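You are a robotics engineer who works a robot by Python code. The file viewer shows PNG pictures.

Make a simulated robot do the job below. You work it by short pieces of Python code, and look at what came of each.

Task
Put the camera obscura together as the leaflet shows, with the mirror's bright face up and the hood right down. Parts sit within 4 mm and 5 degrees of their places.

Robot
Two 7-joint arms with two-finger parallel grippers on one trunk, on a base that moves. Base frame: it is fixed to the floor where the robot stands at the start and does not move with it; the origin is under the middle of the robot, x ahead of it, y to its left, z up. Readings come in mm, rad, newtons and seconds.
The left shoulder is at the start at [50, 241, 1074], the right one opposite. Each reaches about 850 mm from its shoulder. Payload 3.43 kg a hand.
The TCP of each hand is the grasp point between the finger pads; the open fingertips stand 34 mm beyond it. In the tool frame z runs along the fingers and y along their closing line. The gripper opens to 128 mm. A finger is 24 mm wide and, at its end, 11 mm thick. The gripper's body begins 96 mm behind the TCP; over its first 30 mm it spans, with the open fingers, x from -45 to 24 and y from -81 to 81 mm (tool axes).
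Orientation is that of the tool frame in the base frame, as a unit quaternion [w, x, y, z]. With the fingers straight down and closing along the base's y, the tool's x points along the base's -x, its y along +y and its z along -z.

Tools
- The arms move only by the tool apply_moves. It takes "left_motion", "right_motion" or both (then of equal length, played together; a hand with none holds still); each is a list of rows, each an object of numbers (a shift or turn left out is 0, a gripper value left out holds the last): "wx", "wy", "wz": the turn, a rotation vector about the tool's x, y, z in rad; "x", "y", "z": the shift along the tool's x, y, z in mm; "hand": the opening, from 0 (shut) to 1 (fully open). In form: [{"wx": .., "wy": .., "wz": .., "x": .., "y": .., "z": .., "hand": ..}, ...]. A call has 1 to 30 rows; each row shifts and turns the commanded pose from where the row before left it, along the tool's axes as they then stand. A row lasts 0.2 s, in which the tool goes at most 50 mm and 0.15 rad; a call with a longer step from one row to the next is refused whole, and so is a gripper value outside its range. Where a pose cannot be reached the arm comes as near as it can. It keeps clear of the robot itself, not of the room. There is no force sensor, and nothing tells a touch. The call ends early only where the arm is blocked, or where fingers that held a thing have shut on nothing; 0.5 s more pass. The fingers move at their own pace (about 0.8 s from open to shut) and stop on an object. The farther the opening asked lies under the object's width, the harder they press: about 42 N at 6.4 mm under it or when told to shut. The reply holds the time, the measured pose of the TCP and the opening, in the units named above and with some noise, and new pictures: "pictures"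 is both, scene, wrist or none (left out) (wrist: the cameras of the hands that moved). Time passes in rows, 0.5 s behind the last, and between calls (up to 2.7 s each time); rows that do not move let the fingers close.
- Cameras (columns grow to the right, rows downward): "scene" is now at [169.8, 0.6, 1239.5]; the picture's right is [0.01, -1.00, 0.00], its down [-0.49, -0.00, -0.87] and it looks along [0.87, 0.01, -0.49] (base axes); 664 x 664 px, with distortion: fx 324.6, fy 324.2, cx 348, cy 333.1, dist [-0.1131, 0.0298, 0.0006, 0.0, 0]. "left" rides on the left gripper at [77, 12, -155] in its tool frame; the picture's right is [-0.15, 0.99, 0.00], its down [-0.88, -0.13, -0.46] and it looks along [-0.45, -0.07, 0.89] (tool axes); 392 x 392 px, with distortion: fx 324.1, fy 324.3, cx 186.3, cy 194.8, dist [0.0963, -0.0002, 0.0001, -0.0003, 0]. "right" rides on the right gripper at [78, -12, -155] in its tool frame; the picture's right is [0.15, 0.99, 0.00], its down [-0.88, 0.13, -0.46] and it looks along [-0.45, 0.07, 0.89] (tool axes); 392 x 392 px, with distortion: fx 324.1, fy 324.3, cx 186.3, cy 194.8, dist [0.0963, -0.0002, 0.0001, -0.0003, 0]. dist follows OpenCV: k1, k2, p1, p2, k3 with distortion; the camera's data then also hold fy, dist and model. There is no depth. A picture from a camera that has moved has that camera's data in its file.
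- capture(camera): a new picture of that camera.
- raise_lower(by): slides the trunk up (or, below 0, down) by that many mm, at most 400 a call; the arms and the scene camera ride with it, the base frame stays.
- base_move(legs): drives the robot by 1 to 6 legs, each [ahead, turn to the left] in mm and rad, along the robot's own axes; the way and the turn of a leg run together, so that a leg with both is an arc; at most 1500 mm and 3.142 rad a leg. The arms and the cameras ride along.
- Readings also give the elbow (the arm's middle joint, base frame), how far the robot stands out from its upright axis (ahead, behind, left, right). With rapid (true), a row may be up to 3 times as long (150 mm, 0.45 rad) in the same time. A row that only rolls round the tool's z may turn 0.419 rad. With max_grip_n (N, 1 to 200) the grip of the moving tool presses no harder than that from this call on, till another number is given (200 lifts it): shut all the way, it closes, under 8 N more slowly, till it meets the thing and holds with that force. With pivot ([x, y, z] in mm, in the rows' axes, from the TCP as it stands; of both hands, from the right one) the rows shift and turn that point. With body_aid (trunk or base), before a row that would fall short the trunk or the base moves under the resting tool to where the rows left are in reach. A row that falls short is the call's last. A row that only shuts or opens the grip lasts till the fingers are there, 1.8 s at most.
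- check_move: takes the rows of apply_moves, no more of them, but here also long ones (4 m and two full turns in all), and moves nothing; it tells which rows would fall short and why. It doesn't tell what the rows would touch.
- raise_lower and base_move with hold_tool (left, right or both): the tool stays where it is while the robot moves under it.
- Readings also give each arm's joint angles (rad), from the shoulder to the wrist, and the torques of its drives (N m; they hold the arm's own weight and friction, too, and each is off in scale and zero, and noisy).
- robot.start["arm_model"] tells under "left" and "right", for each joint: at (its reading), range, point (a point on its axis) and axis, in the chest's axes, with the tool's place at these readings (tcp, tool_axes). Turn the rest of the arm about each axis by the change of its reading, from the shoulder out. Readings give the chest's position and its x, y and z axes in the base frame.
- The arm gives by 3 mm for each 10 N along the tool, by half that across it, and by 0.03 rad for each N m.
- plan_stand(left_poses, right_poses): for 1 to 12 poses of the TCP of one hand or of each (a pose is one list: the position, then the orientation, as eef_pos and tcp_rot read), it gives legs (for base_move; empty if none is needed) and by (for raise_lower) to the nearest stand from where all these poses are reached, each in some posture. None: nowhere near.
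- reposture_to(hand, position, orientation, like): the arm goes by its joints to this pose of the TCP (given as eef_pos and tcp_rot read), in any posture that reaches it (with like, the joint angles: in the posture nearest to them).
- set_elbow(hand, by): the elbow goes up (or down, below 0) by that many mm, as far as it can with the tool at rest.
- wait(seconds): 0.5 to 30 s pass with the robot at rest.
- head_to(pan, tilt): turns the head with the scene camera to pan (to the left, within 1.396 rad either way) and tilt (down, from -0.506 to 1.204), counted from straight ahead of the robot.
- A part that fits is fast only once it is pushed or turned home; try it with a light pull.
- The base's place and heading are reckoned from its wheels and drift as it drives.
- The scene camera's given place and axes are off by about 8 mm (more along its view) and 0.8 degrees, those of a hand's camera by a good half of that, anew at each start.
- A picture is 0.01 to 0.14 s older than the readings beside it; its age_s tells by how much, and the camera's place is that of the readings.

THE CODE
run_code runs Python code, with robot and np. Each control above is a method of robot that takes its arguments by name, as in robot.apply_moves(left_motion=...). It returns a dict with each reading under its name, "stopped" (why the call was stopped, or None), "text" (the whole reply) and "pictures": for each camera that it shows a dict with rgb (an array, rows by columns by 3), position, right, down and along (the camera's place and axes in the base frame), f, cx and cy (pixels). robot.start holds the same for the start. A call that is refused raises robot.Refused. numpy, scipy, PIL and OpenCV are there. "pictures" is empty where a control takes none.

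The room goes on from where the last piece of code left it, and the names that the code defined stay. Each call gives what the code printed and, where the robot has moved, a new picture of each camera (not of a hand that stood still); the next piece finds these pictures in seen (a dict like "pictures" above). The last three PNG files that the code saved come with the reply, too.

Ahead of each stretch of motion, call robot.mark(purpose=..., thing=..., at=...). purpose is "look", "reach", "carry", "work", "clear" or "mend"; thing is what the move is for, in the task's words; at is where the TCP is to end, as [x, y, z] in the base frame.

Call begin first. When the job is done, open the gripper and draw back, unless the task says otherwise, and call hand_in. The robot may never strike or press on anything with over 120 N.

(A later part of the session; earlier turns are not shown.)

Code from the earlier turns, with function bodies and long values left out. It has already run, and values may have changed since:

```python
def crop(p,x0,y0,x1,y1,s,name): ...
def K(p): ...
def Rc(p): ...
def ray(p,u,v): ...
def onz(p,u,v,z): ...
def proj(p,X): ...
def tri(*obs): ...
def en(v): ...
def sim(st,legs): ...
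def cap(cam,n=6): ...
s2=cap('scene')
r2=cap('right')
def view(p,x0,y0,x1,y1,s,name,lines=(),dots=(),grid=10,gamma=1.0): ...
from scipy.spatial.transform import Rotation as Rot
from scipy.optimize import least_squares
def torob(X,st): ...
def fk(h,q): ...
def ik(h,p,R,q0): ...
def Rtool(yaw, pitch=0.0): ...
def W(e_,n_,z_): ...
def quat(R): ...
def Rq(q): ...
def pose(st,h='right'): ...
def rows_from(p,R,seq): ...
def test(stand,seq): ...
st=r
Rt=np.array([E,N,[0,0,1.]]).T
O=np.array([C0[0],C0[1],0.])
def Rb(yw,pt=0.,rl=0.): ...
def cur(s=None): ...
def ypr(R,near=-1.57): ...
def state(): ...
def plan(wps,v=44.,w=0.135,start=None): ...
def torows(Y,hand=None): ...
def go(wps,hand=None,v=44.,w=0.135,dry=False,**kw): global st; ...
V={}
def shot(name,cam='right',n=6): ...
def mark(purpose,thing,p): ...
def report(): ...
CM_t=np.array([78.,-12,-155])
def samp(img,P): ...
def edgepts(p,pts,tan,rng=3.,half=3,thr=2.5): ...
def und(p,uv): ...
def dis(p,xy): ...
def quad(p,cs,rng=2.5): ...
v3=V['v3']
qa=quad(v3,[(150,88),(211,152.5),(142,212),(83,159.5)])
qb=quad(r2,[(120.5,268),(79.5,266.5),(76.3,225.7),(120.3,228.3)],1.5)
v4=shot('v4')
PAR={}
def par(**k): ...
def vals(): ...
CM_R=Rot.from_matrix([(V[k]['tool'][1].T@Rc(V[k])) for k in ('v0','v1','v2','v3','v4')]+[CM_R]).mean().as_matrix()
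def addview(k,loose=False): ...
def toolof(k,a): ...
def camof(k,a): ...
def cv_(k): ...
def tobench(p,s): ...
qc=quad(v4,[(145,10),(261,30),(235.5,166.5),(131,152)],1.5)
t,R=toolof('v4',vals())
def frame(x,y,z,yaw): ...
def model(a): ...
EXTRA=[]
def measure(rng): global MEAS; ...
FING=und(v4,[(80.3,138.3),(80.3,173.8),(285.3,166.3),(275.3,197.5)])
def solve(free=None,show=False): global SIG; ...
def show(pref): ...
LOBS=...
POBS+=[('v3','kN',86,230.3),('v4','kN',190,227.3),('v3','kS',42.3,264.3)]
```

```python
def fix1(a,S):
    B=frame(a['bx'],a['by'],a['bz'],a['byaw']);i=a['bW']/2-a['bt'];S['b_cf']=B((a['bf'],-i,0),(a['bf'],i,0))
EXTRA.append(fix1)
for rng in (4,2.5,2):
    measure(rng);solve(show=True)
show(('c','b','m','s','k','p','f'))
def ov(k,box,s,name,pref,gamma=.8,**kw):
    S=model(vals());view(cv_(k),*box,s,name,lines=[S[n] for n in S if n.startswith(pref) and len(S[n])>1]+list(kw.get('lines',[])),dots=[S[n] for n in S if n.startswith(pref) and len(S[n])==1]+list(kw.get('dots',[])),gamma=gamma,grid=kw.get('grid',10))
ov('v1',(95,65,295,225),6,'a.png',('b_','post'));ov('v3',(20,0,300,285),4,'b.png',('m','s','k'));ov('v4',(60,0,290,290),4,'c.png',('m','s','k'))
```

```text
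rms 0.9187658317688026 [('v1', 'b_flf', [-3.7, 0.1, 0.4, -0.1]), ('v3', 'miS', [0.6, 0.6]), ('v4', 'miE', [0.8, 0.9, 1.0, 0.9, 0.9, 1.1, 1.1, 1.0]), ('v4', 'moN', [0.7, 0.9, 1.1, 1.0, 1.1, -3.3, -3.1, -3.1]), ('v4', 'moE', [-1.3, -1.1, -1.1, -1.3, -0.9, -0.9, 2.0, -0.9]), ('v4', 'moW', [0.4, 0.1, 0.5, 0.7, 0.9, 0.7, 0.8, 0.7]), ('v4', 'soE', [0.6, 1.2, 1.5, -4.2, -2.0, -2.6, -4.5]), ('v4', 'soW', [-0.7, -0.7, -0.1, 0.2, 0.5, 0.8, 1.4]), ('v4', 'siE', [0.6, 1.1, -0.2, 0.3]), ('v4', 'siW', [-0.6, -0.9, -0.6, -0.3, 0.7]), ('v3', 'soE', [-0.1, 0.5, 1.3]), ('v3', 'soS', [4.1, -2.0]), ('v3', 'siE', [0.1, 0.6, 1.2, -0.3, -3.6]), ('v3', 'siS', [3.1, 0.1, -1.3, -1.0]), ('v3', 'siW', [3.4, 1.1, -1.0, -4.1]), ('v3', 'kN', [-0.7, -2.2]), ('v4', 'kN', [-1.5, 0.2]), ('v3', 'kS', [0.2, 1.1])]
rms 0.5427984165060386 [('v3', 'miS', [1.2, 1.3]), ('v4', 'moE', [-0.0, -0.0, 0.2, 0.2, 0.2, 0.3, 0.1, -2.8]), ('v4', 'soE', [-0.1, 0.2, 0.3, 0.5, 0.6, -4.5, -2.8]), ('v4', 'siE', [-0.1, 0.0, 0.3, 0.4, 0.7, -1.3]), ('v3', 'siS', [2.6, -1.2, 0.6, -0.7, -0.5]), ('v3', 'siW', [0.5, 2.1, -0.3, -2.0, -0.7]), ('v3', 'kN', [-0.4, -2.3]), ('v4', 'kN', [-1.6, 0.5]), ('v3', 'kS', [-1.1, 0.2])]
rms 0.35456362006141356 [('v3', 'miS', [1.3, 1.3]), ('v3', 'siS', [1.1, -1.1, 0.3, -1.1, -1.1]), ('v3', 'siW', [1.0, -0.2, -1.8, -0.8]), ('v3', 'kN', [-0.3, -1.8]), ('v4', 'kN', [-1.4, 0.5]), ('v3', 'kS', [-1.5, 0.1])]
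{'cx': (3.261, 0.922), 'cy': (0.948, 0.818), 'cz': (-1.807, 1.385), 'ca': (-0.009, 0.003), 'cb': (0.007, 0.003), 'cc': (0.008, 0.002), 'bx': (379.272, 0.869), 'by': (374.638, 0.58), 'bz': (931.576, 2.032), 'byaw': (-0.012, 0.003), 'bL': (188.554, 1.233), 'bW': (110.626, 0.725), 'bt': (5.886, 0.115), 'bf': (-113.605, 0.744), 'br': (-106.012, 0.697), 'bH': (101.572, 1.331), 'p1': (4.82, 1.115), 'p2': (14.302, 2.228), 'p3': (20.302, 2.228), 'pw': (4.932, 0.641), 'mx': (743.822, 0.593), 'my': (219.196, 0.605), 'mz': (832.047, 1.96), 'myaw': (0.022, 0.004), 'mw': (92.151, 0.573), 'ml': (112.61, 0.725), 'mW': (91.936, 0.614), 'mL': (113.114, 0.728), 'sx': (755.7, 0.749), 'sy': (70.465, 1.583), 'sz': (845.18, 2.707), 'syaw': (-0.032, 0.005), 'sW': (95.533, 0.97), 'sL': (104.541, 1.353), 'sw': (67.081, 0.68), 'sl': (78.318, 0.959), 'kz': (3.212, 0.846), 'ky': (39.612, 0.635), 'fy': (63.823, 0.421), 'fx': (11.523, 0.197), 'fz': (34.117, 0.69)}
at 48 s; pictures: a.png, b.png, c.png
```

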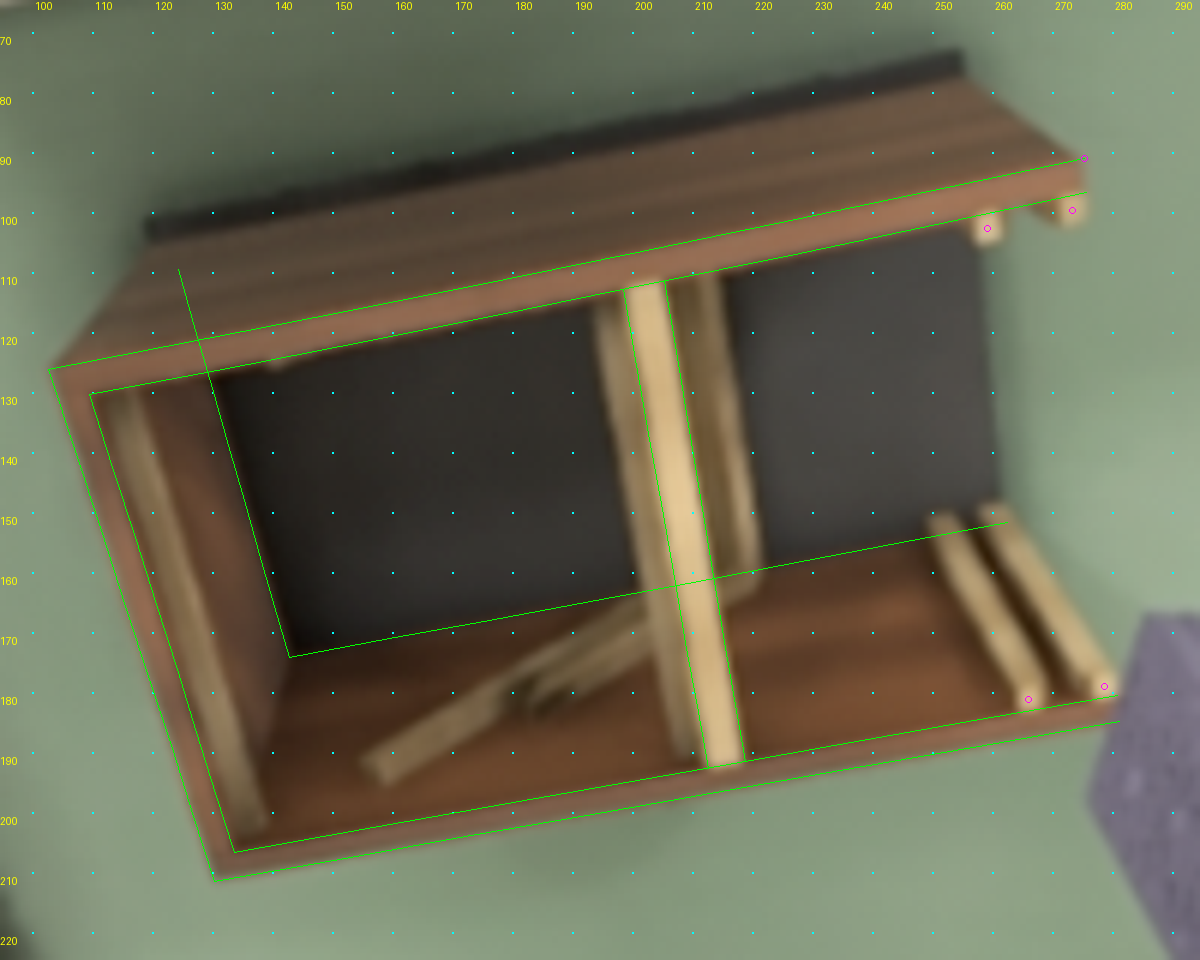

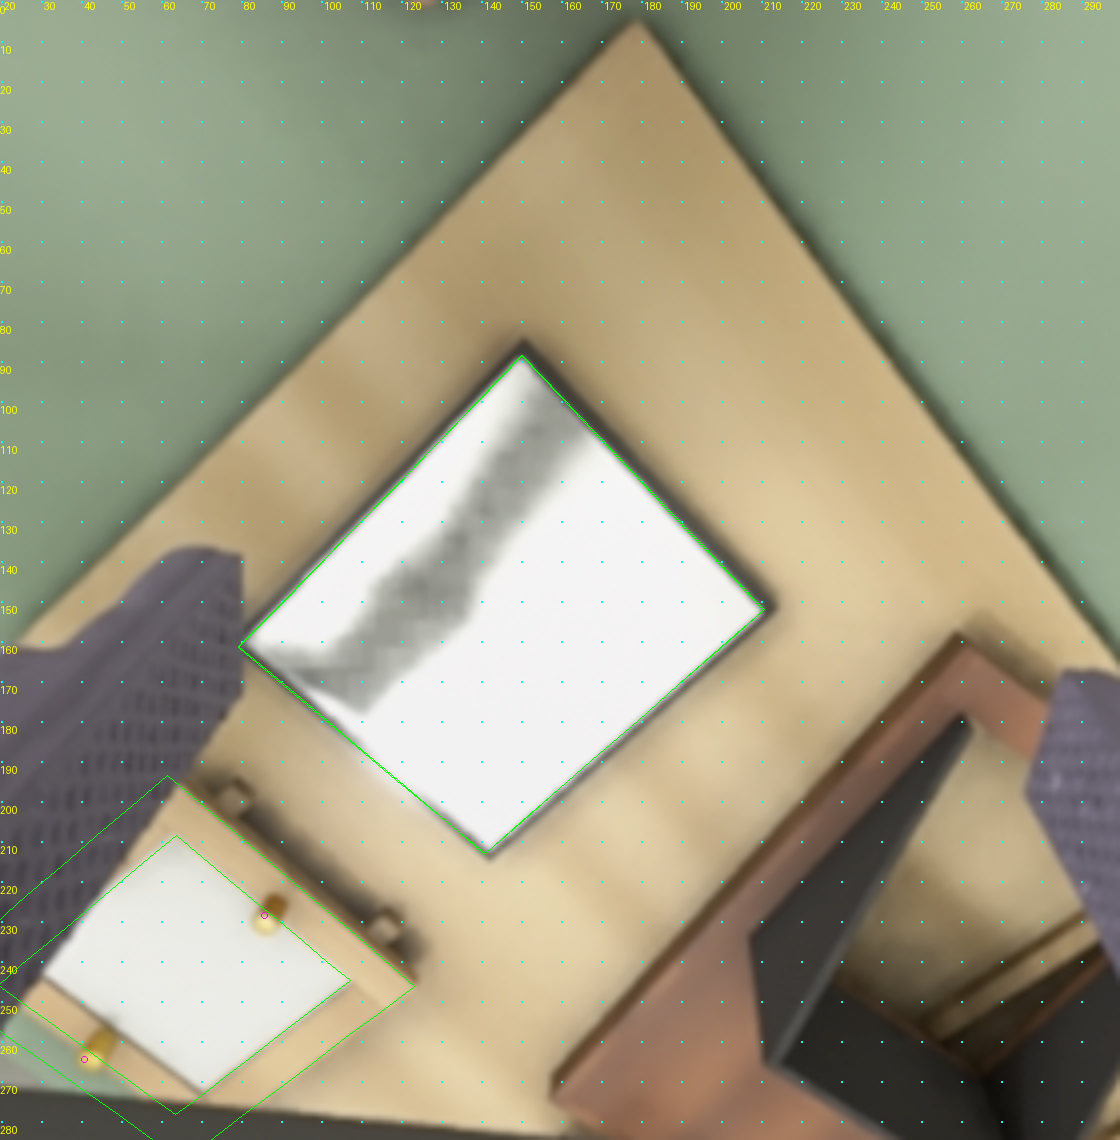

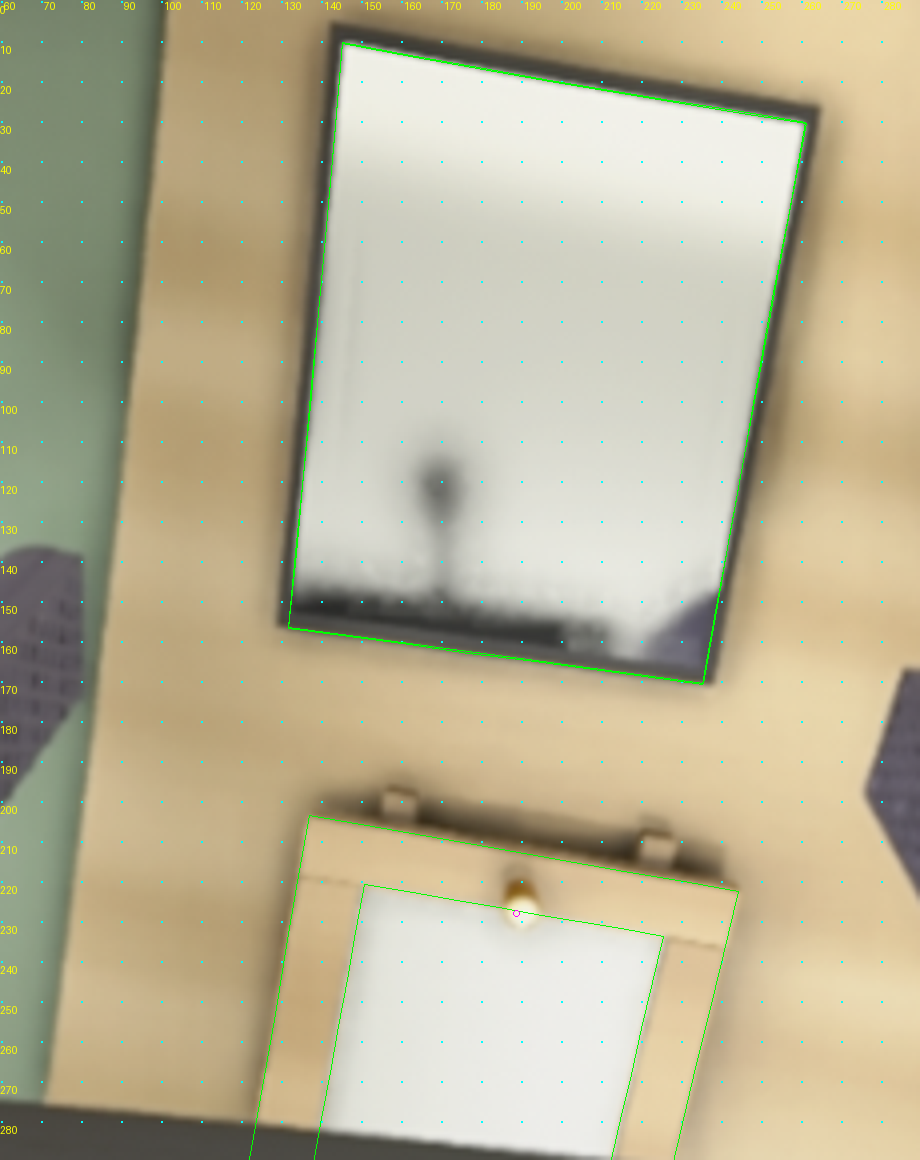

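```python
view(s2,400,275,520,395,11,'a.png',gamma=.9)
view(s2,465,270,615,390,9,'b.png',gamma=.7)
view(v3,140,140,340,310,7,'c.png',gamma=.6)
```

```text
at 48 s; pictures: a.png, b.png, c.png
```

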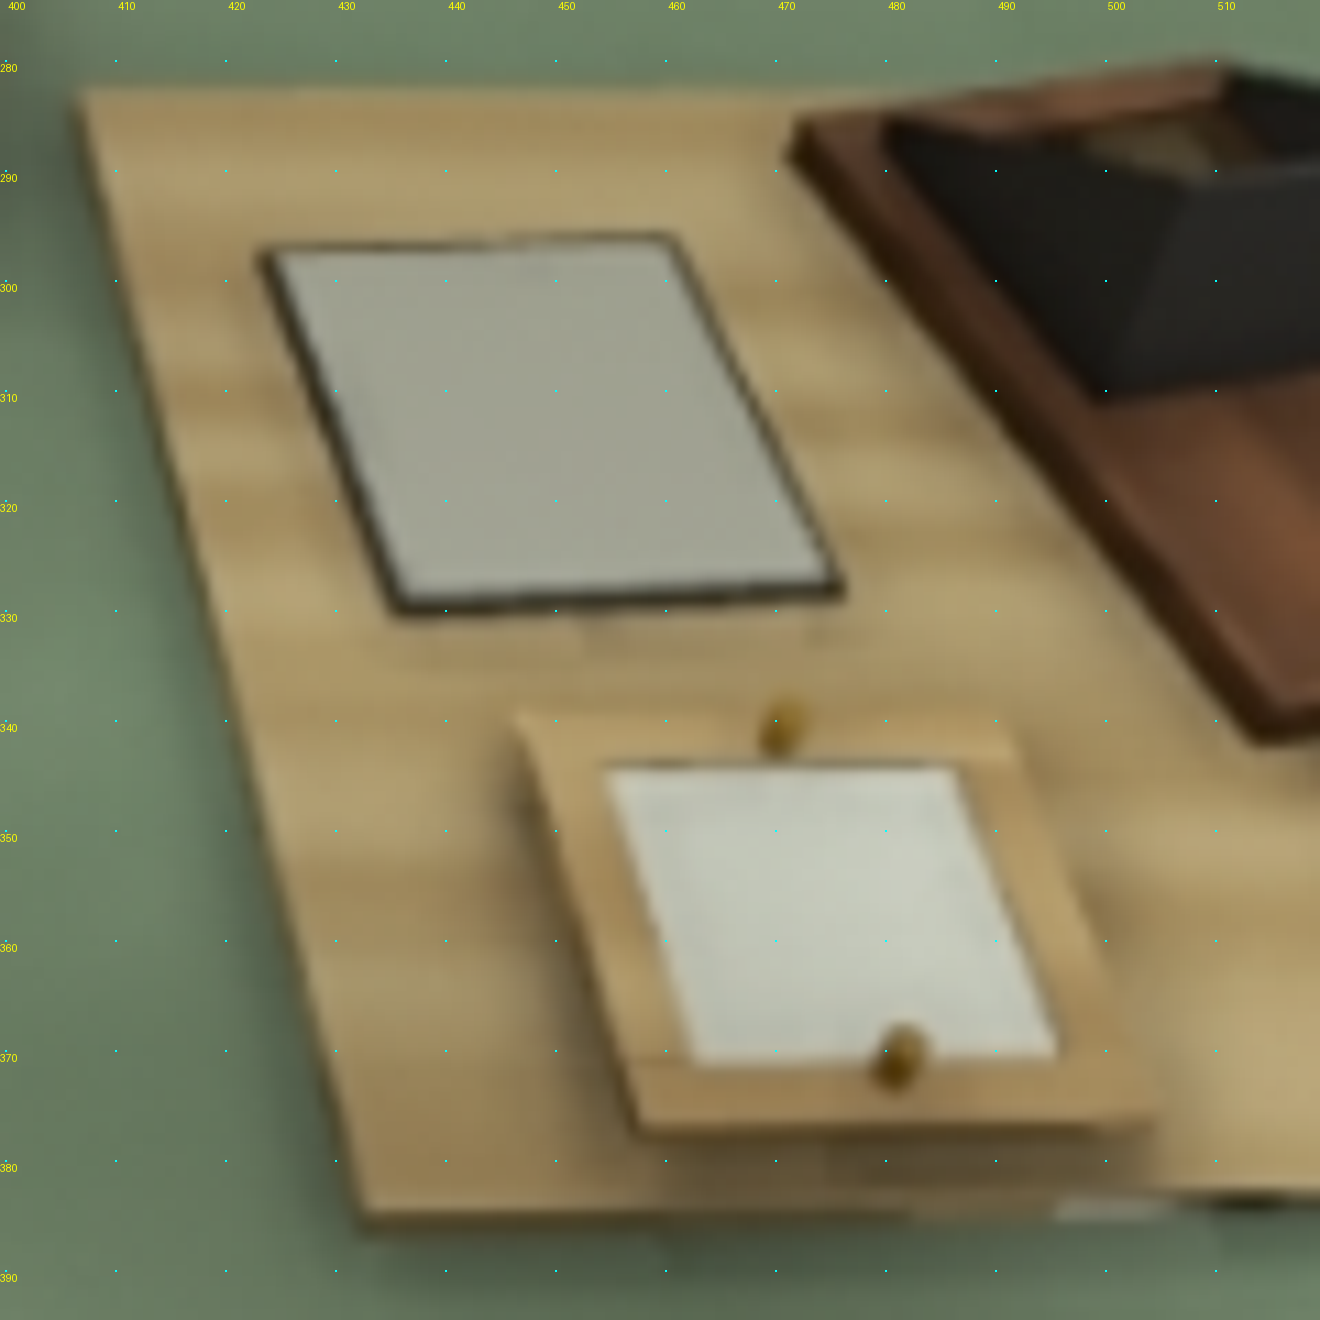

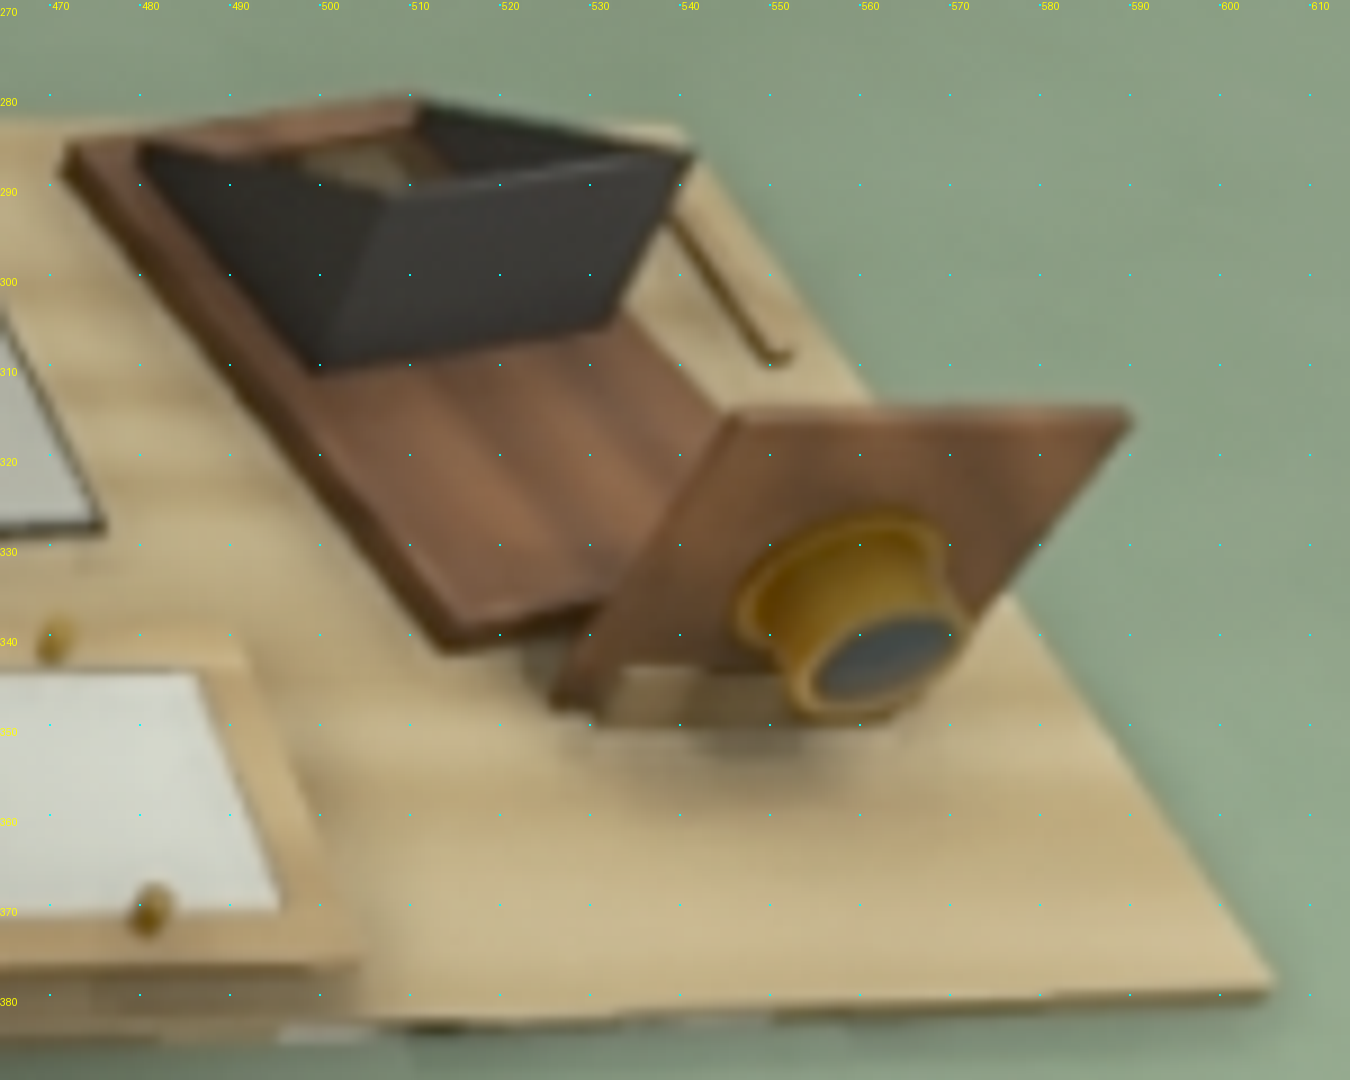

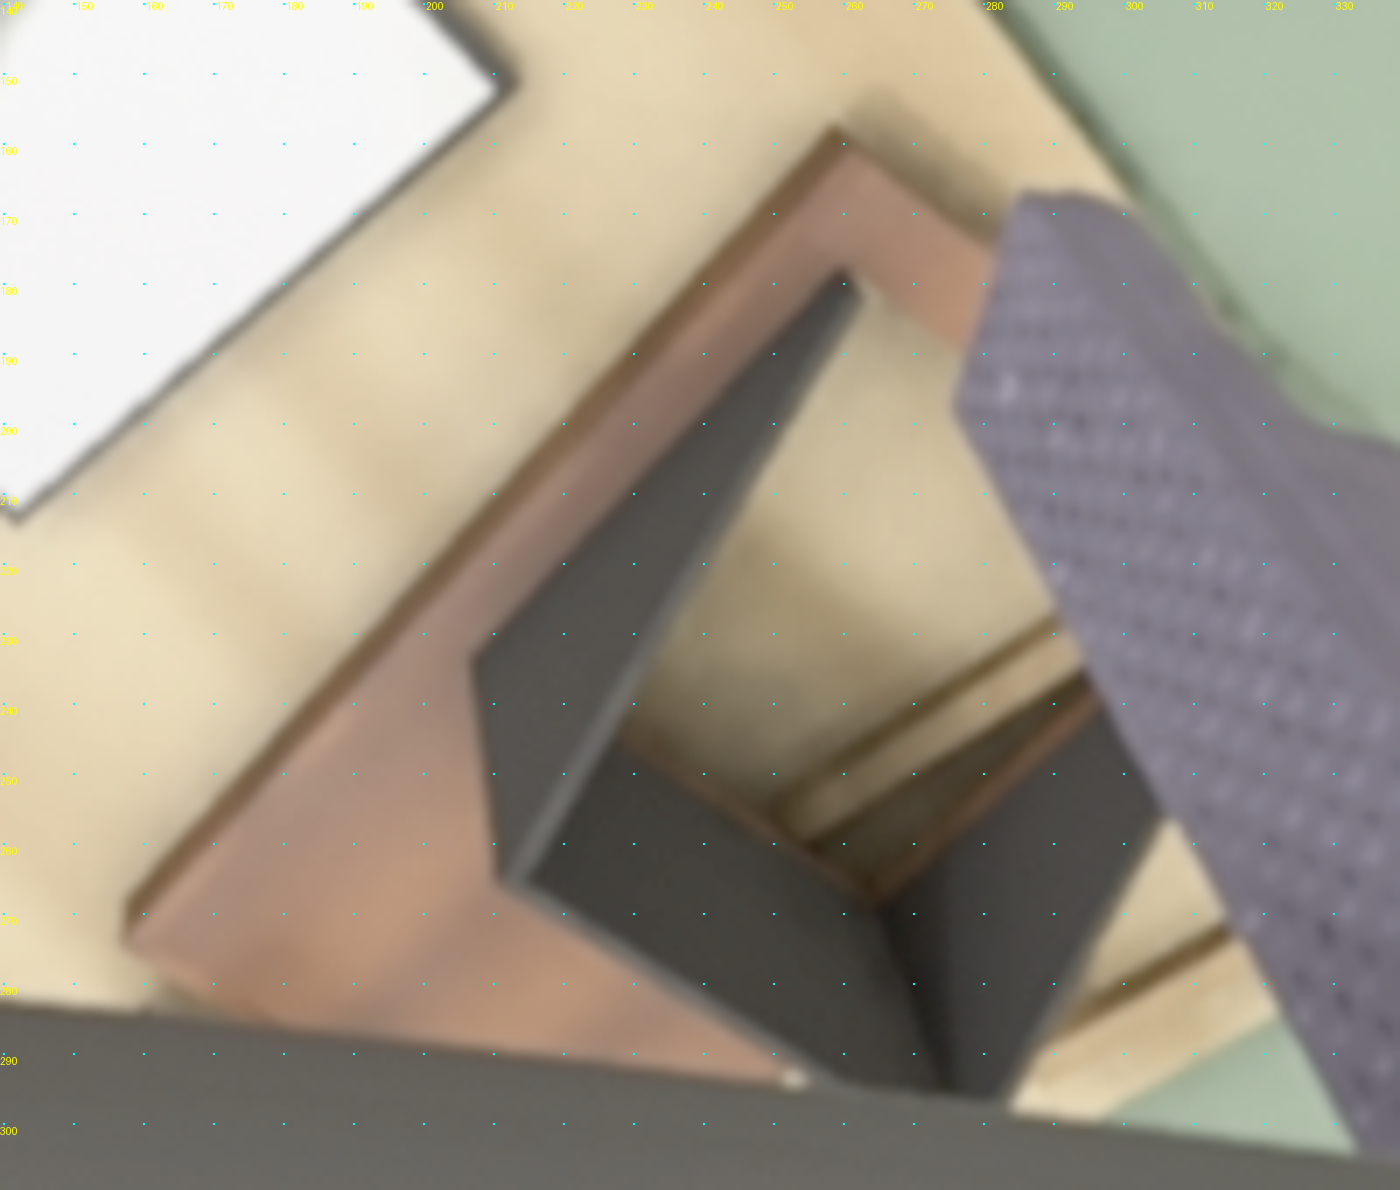

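```python
def frame(x,y,z,yaw,rx=0,ry=0):
    R=Rot.from_euler('ZYX',[yaw,ry,rx]).as_matrix();t=np.array([x,y,z]);f=lambda *P: np.array(P,float)@R.T+t
    f.R=R;f.t=t;return f
def rect(S,n,F,w,l,z=0):
    c=F((-w/2,l/2,z),(w/2,l/2,z),(w/2,-l/2,z),(-w/2,-l/2,z))
    for j,m in enumerate('NESW'): S[n+m]=c[[j,(j+1)%4]];S[n+str(j)]=c[[j]]
par(mz=(835,30),mw=(91,10),ml=(109,10),mW=(96,10),mL=(114,10),mt=(4,1),srx=(0.1,.2),sry=(0,.1),sW=(95,10),sL=(95,10),sw=(68,10),sl=(70,10),kz=(12,5),ky=(41,5),sy=(78,30),sz=(842,30),tx=(664,30),ty=(339,30),tz=(829,30),tyaw=(-.03,.2),tW=(365,30),tL=(320,30))
def ex2(a,S):
    M=frame(a['mx'],a['my'],a['mz'],a['myaw']);rect(S,'mi',M,a['mw'],a['ml']);rect(S,'mo',M,a['mW'],a['mL']);rect(S,'mb',M,a['mW'],a['mL'],-a['mt'])
    F=frame(a['sx'],a['sy'],a['sz'],a['syaw'],a['srx'],a['sry']);rect(S,'so',F,a['sW'],a['sL']);rect(S,'si',F,a['sw'],a['sl'])
    S['kN']=F((0,a['ky'],a['kz']));S['kS']=F((0,-a['ky'],a['kz']))
    T=frame(a['tx'],a['ty'],a['tz'],a['tyaw']);S['t0']=T((0,0,0));S['t1']=T((a['tW'],0,0));S['t2']=T((a['tW'],-a['tL'],0));S['t3']=T((0,-a['tL'],0));S['tS']=np.r_[S['t2'],S['t3']]
EXTRA.append(ex2)
_camof=camof
def camof(k,a):
    if 'C' in V[k]:
        t,R=V[k]['C'];d=np.array([a[f'{k}_{i}'] for i in range(6)]);return t+d[:3],Rot.from_rotvec(d[3:]).as_matrix()@R
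    return _camof(k,a)
def addfree(k,sg):
    V[k]['C']=(V[k]['position'],Rc(V[k]));par(**{f'{k}_{i}':(0,sg[i]) for i in range(6)})
V['s2']=tobench(s2,st);addfree('s2',[30,30,8,.014,.014,.08]);addfree('s5',[8,8,8,.014,.014,.014])
MAN=[]
def man(k,n,a,b,rng=1.3,m=6,t=(0,1)):
    a,b=np.array(a,float),np.array(b,float);q=a+np.linspace(*t,m)[:,None]*(b-a)
    e_=edgepts(V[k],q,b-a,rng) if rng else q
    if len(e_)<m: print('few',k,n,len(e_))
    if len(e_): MAN.append((k,n,np.c_[und(V[k],e_),np.ones(len(e_))]))
_measure=measure
def measure(rng):
    _measure(rng);MEAS.extend(MAN)
LOBS[:]=[o for o in LOBS if o[0] in('v1','v2')]
for j,c in enumerate('NESW'):
    if c!='S':
        man('v3','mi'+c,qa[j],qa[(j+1)%4],t=(.12,.88));man('v4','mi'+c,qc[j],qc[(j+1)%4],t=(.18,.8))
man('v3','miS',qa[2],qa[3],t=(.08,.2),m=2,rng=2)
qo=[(142.3,5),(265,26),(238.3,170.8),(128.5,156)]
for j,c in enumerate('NESW'): man('v4','mo'+c,qo[j],qo[(j+1)%4],t=(.1,.9))
man('v4','tW',(101,10),(71.5,268),2);man('v3','tW',(172,12),(40,144),2);man('v3','tN',(186,13),(290,155),2)
POBS+=[('r2','mi%d'%j,*qb[j]) for j in range(4)]+[('r2','t3',144,165),('r2','si0',107.5,206.3),('r2','si1',72.3,202.7),('r2','si3',109,175),('r2','so0',115,213.5),('r2','so1',65.3,208.7),('r2','so3',117,169.3),('r2','kN',89,208.7),('r2','kS',89,172.5)]
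man('r2','tW',(143.5,170),(135.8,275),2);man('r2','tS',(85,158),(138,164),2)
POBS+=[('s2','t0',407,282.6),('s2','t1',540,283.5),('s2','t2',606.7,379),('s2','t3',432.6,384.6),('s2','mi0',424.6,297.8),('s2','mi1',460,296.5),('s2','mi2',474.8,327),('s2','mi3',436.3,328.5),
   ('s2','si0',454.3,344),('s2','si1',486,344),('s2','si2',496,370.4),('s2','si3',462.6,371.3),('s2','so0',446.3,339),('s2','so1',490,339),('s2','so2',505.3,375.7),('s2','so3',457.7,376.6),('s2','kN',471.3,339),('s2','kS',482,369)]
POBS+=[('s5','t0',355.8,339.7),('s5','t1',463,297),('s5','mi0',382.5,349),('s5','mi1',411.7,335.3)]
POBS+=[('v4','so0',136.3,203.3),('v4','so1',244.7,222),('v4','si0',150,220.5),('v4','si1',226.5,233.3),('v3','so1',124,246),('v3','si0',63,207.7),('v3','si1',107.7,244.7),('v3','si2',70.7,273),('v3','si3',29.3,243.7)]
man('v4','soW',(135.5,208),(124,276),2);man('v4','soE',(243,228),(229,283),2,m=4)
for rng in (2,2):
    measure(rng);solve(show=True)
show(('c','b','m','sx','sy','sz','sr','sW','sL','sw','sl','k','t','f','v3','v4'))
```

```text
rms 0.36580198013732396 [('v3', 'si3', [-4.1, -3.8])]
rms 0.3654029389775318 [('v3', 'si3', [-4.1, -3.8])]
{'cx': (2.343, 0.821), 'cy': (0.911, 0.732), 'cz': (-2.167, 1.334), 'ca': (-0.004, 0.003), 'cb': (0.007, 0.003), 'cc': (0.008, 0.002), 'v3_0': (-0.226, 0.437), 'v3_1': (0.116, 0.467), 'v3_2': (-0.299, 0.471), 'v3_3': (0.0, 0.001), 'v3_4': (0.0, 0.001), 'v3_5': (-0.001, 0.001), 'v4_0': (0.216, 0.437), 'v4_1': (-0.101, 0.464), 'v4_2': (0.372, 0.495), 'v4_3': (-0.0, 0.001), 'v4_4': (-0.0, 0.001), 'v4_5': (0.001, 0.001), 'bx': (379.223, 0.868), 'by': (374.51, 0.59), 'bz': (930.687, 2.048), 'byaw': (-0.013, 0.003), 'bL': (188.975, 1.251), 'bW': (110.905, 0.734), 'bt': (5.9, 0.116), 'bf': (-113.783, 0.757), 'br': (-106.171, 0.709), 'bH': (103.011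, 1.251), 'mx': (743.609, 0.557), 'my': (220.959, 0.579), 'mz': (831.414, 1.816), 'myaw': (0.022, 0.003), 'mw': (92.364, 0.478), 'ml': (110.321, 0.589), 'mW': (97.686, 0.548), 'mL': (116.94, 0.626), 'sx': (756.643, 0.678), 'sy': (73.088, 1.088), 'sz': (838.255, 1.842), 'syaw': (-0.026, 0.004), 'sW': (98.002, 0.595), 'sL': (97.356, 0.803), 'sw': (69.517, 0.555), 'sl': (69.737, 0.672), 'kz': (10.952, 0.607), 'ky': (39.048, 0.39), 'tx': (663.572, 0.682), 'ty': (344.909, 0.711), 'tz': (826.0, 1.937), 'tyaw': (-0.022, 0.003), 'fy': (63.8, 0.41), 'fx': (11.499, 0.196), 'fz': (34.049, 0.682), 'mt': (4.0, 1.0), 'srx': (0.044, 0.008), 'sry': (0.005, 0.008), 'tW': (378.163, 2.537), 'tL': (328.025, 1.617)}
at 48 s; pictures: none, as the robot has not moved
```

```python
POBS[:]=[o for o in POBS if o[:2]!=('v3','si3')]
go([(744.7,171.2,880,-np.pi+0.022,0)],hand=0.875,v=25,w=.1)
v5=shot('v5');addview('v5')
ov('v5',(60,0,320,290),4.5,'a.png',('m','s','k','tW'))
```

```text
t 49.5 stopped None tcp [745.901 169.558 880.8    -3.116   0.001  -0.002] open 112.3 
  q [1.367, 2.272, -1.801, 1.862, -1.552, 1.164, 0.194] elbow [ 788.428 -106.398 1236.6  ] chest z 1202.5 base [580.0, -609.9, 1.714] 
  tau [-3.78, 4.21, 7.14, 0.49, 0.02, 0.05, -0.26]
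v5 cam-vs-tcp [ 0.375  0.089 -0.282] [ 0.002 -0.     0.001]
at 49 s; pictures: scene, right, a.png
```

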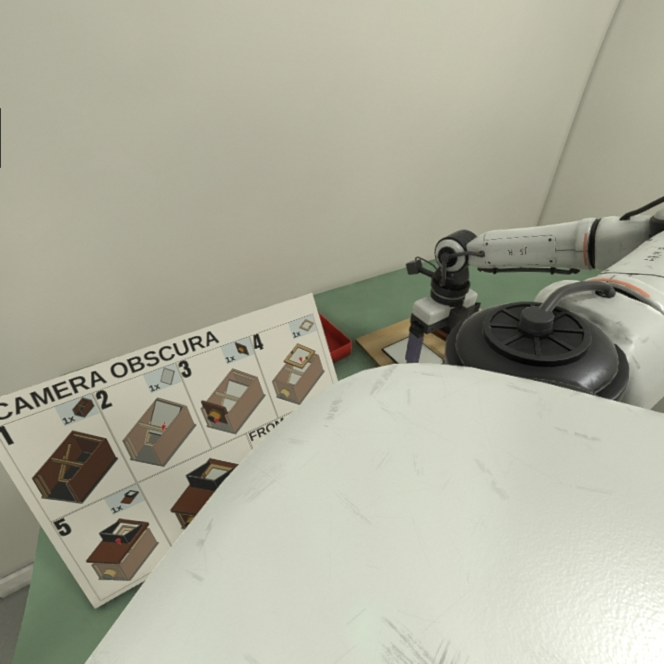

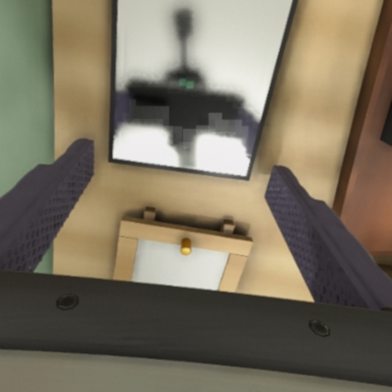

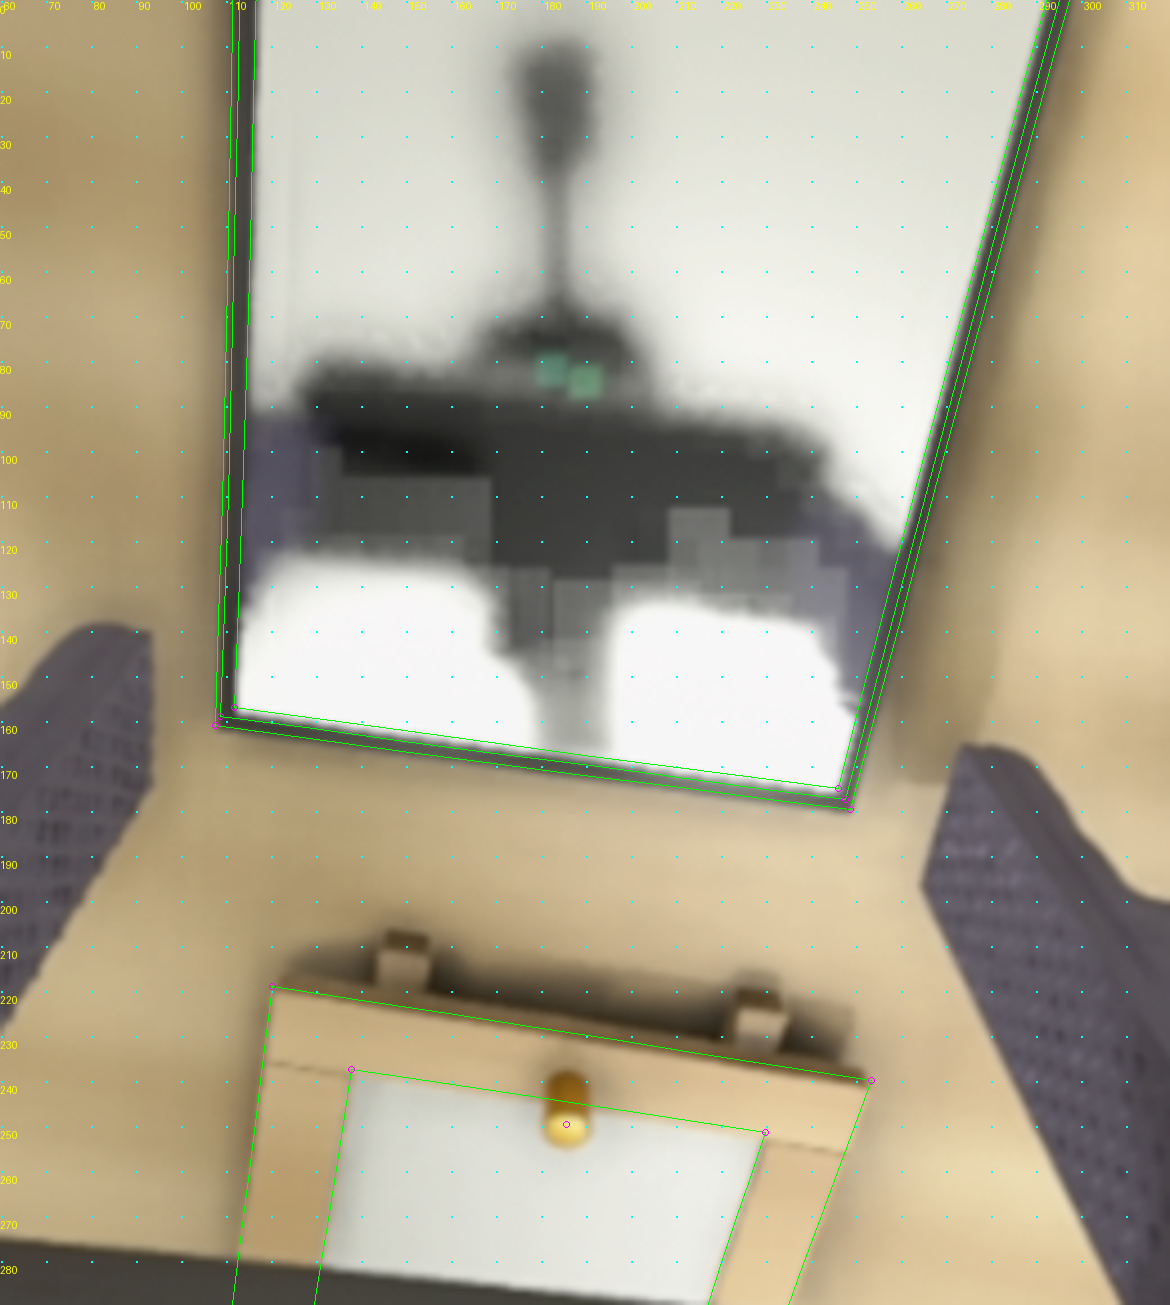

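```python
man('v5','miW',(116.5,5),(115,85));man('v5','miE',(289,8),(260,115));man('v5','miS',(116,158),(172,165));man('v5','miS',(198,168.7),(242,174.7))
man('v5','moS',(112,162),(244,179.5),1);man('v5','moW',(110,30),(107.3,155),1.5);man('v5','moE',(270,100),(251,172),1.5)
LOBS+=[('v5','tW',.3,.5)]
POBS+=[('v5','kN',185.5,250.7),('v5','si0',138,238.3),('v5','si1',230,251.7)]
POBS[:]=[o for o in POBS if o[:2] not in (('v4','so0'),('v4','so1'))]
man('v5','soW',(119,226),(112.3,275),2,m=4);man('v5','soE',(250,247),(236,285),2,m=4)
measure(2);solve(show=True)
show(('c','b','m','sx','sy','sz','sr','sW','sL','sw','sl','k','t','f'))
print(toolof('v5',vals())[0])
```

```text
rms 0.23532964287354155 [('v2', 'b_cr', [-0.3, 0.1, -0.1, 1.2, 0.2, -0.2, 1.0, -0.4]), ('v5', 'miE', [0.1, -0.0, -0.1, -0.0, 0.0, 2.6])]
{'cx': (2.72, 0.727), 'cy': (0.836, 0.641), 'cz': (-2.617, 1.251), 'ca': (-0.005, 0.002), 'cb': (0.007, 0.003), 'cc': (0.008, 0.002), 'bx': (379.231, 0.853), 'by': (374.528, 0.581), 'bz': (931.16, 1.993), 'byaw': (-0.012, 0.003), 'bL': (189.038, 1.235), 'bW': (110.939, 0.723), 'bt': (5.906, 0.115), 'bf': (-113.866, 0.744), 'br': (-106.247, 0.697), 'bH': (102.782, 1.196), 'mx': (743.717, 0.42), 'my': (220.642, 0.532), 'mz': (831.588, 1.528), 'myaw': (0.022, 0.003), 'mw': (92.325, 0.414), 'ml': (110.548, 0.481), 'mW': (97.951, 0.463), 'mL': (117.002, 0.52), 'sx': (756.78, 0.522), 'sy': (72.529, 0.968), 'sz': (838.443, 1.555), 'syaw': (-0.028, 0.004), 'sW': (98.212, 0.517), 'sL': (97.712, 0.924), 'sw': (70.028, 0.457), 'sl': (69.954, 0.668), 'kz': (11.103, 0.53), 'ky': (39.048, 0.375), 'tx': (663.575, 0.629), 'ty': (344.748, 0.646), 'tz': (826.037, 1.568), 'tyaw': (-0.022, 0.003), 'fy': (63.934, 0.382), 'fx': (11.528, 0.194), 'fz': (33.956, 0.677), 'mt': (4.0, 1.0), 'srx':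 (0.044, 0.007), 'sry': (0.008, 0.007), 'tW': (378.831, 2.337), 'tL': (328.418, 1.398)}
[745.944 169.978 880.672]
at 49 s; pictures: none, as the robot has not moved
```

```python
def force(s_new,s_old):
    q=np.array(s_new['right_joint angles']);p0=fk('right',q)[0];J=np.array([(fk('right',q+1e-5*np.eye(7)[i])[0]-p0)/1e-5 for i in range(7)])/1000
    d=np.array(s_new['right_joint torques'])-s_old['right_joint torques'];wt=1/np.array([.6,.6,.4,.4,.12,.12,.12])
    F=-np.linalg.lstsq(J*wt[:,None],d*wt,rcond=None)[0];return Rt.T@np.array(s_new['chest axes']).T@F
sa=st
go([(744.6,171.0,860.0,-np.pi+0.022,0)],v=9)
print(force(st,sa))
v6=shot('v6');addview('v6')
ov('v6',(60,100,320,290),5,'a.png',('mo','mi','s','k','tW'))
```

```text
t 50.6 stopped None tcp [743.322 171.095 863.2    -3.125  -0.003   0.001] open 112.2 
  q [1.372, 2.244, -1.859, 1.847, -1.569, 1.107, 0.216] elbow [ 787.09   -93.969 1231.1  ] chest z 1202.2 base [579.9, -609.9, 1.714] 
  tau [-3.7, 2.71, 5.96, 0.45, -0.03, -0.16, -0.3]
[ 0.151 -1.133  5.952]
v6 cam-vs-tcp [-0.712  0.312  0.298] [ 0.003 -0.001 -0.001]
at 51 s; pictures: scene, right, a.png
```

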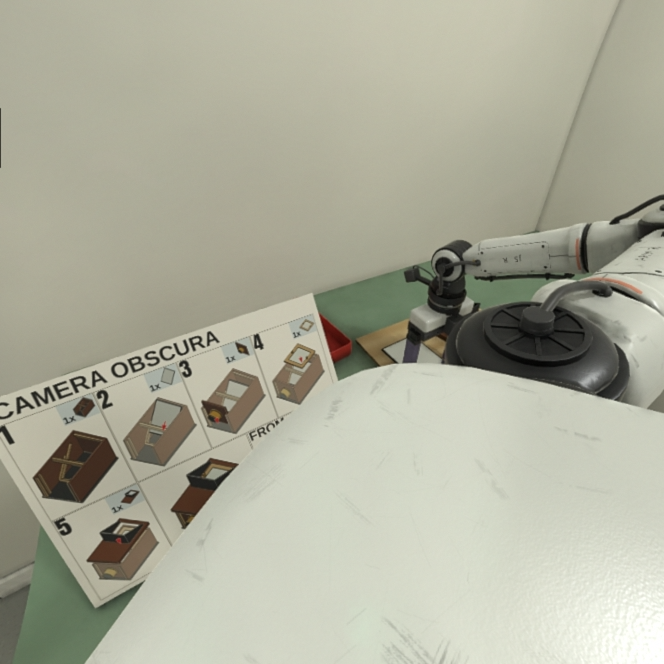

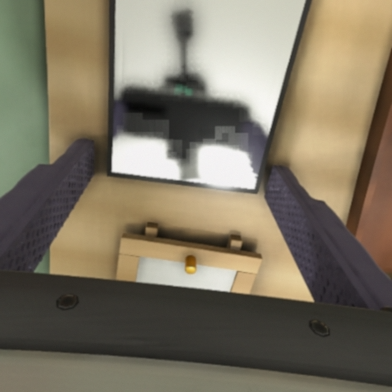

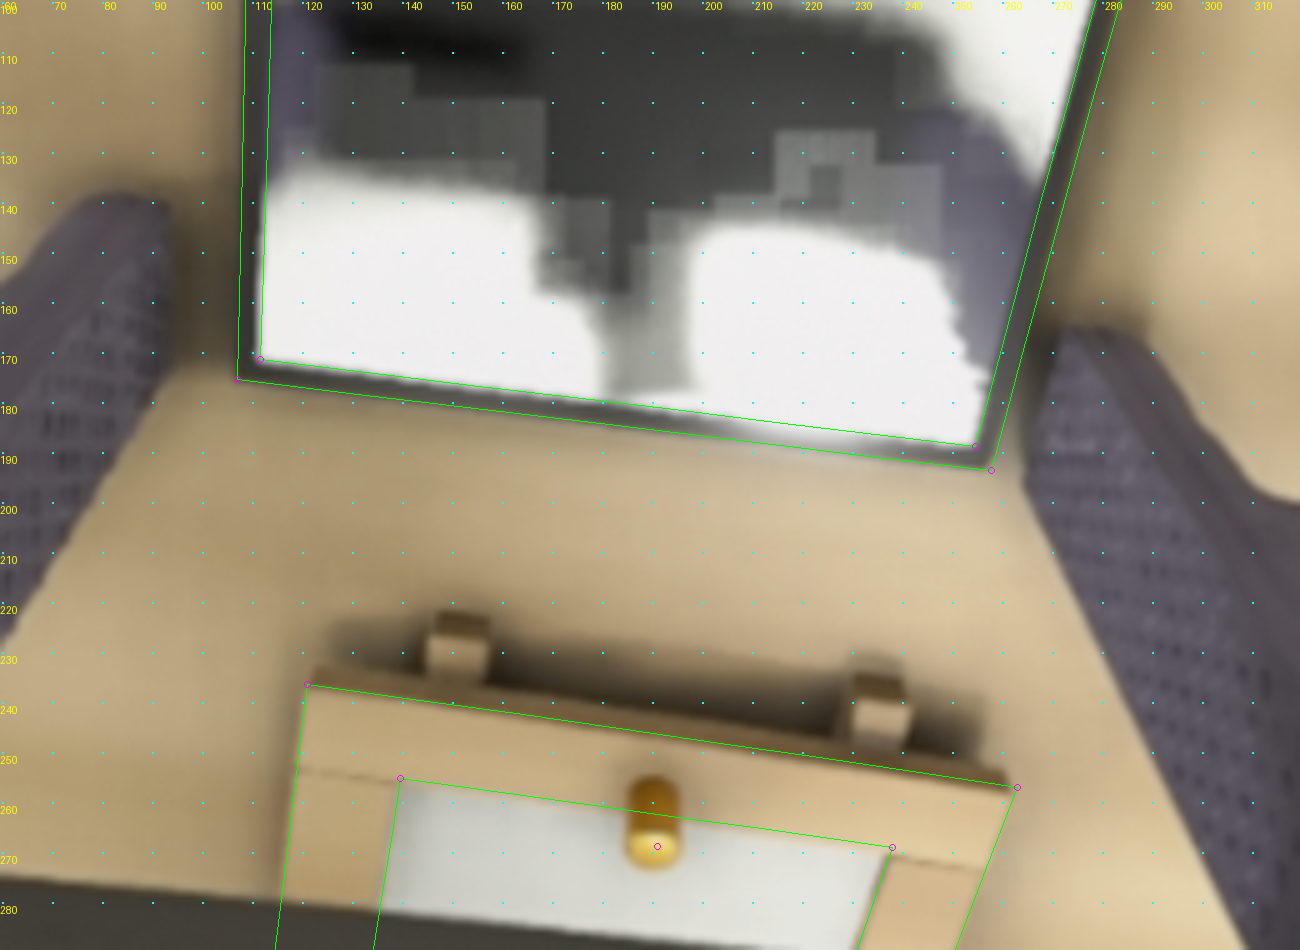

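```python
sb=st
st=robot.apply_moves(right_motion=[dict(z=-2.5,y=1.7,wz=-0.004),dict(),dict(hand=0.0)],max_grip_n=30);report();print(force(st,sa))
v7=shot('v7');addview('v7')
ov('v7',(60,0,330,290),4.5,'a.png',('mo','mi','s','k','tW'))
```

```text
t 52.3 stopped None tcp [746.76  171.3   862.5    -3.117  -0.004  -0.   ] open 97.9 
  q [1.368, 2.246, -1.857, 1.845, -1.566, 1.107, 0.202] elbow [ 786.204  -93.204 1231.1  ] chest z 1201.9 base [580.0, -609.9, 1.714] 
  tau [-3.76, 3.56, 6.16, -0.12, -0.03, -0.09, -0.27]
[-0.364 -0.778  4.461]
v7 cam-vs-tcp [-2.789 -1.128 -0.651] [ 0.     0.    -0.001]
at 52 s; pictures: scene, right, a.png
```

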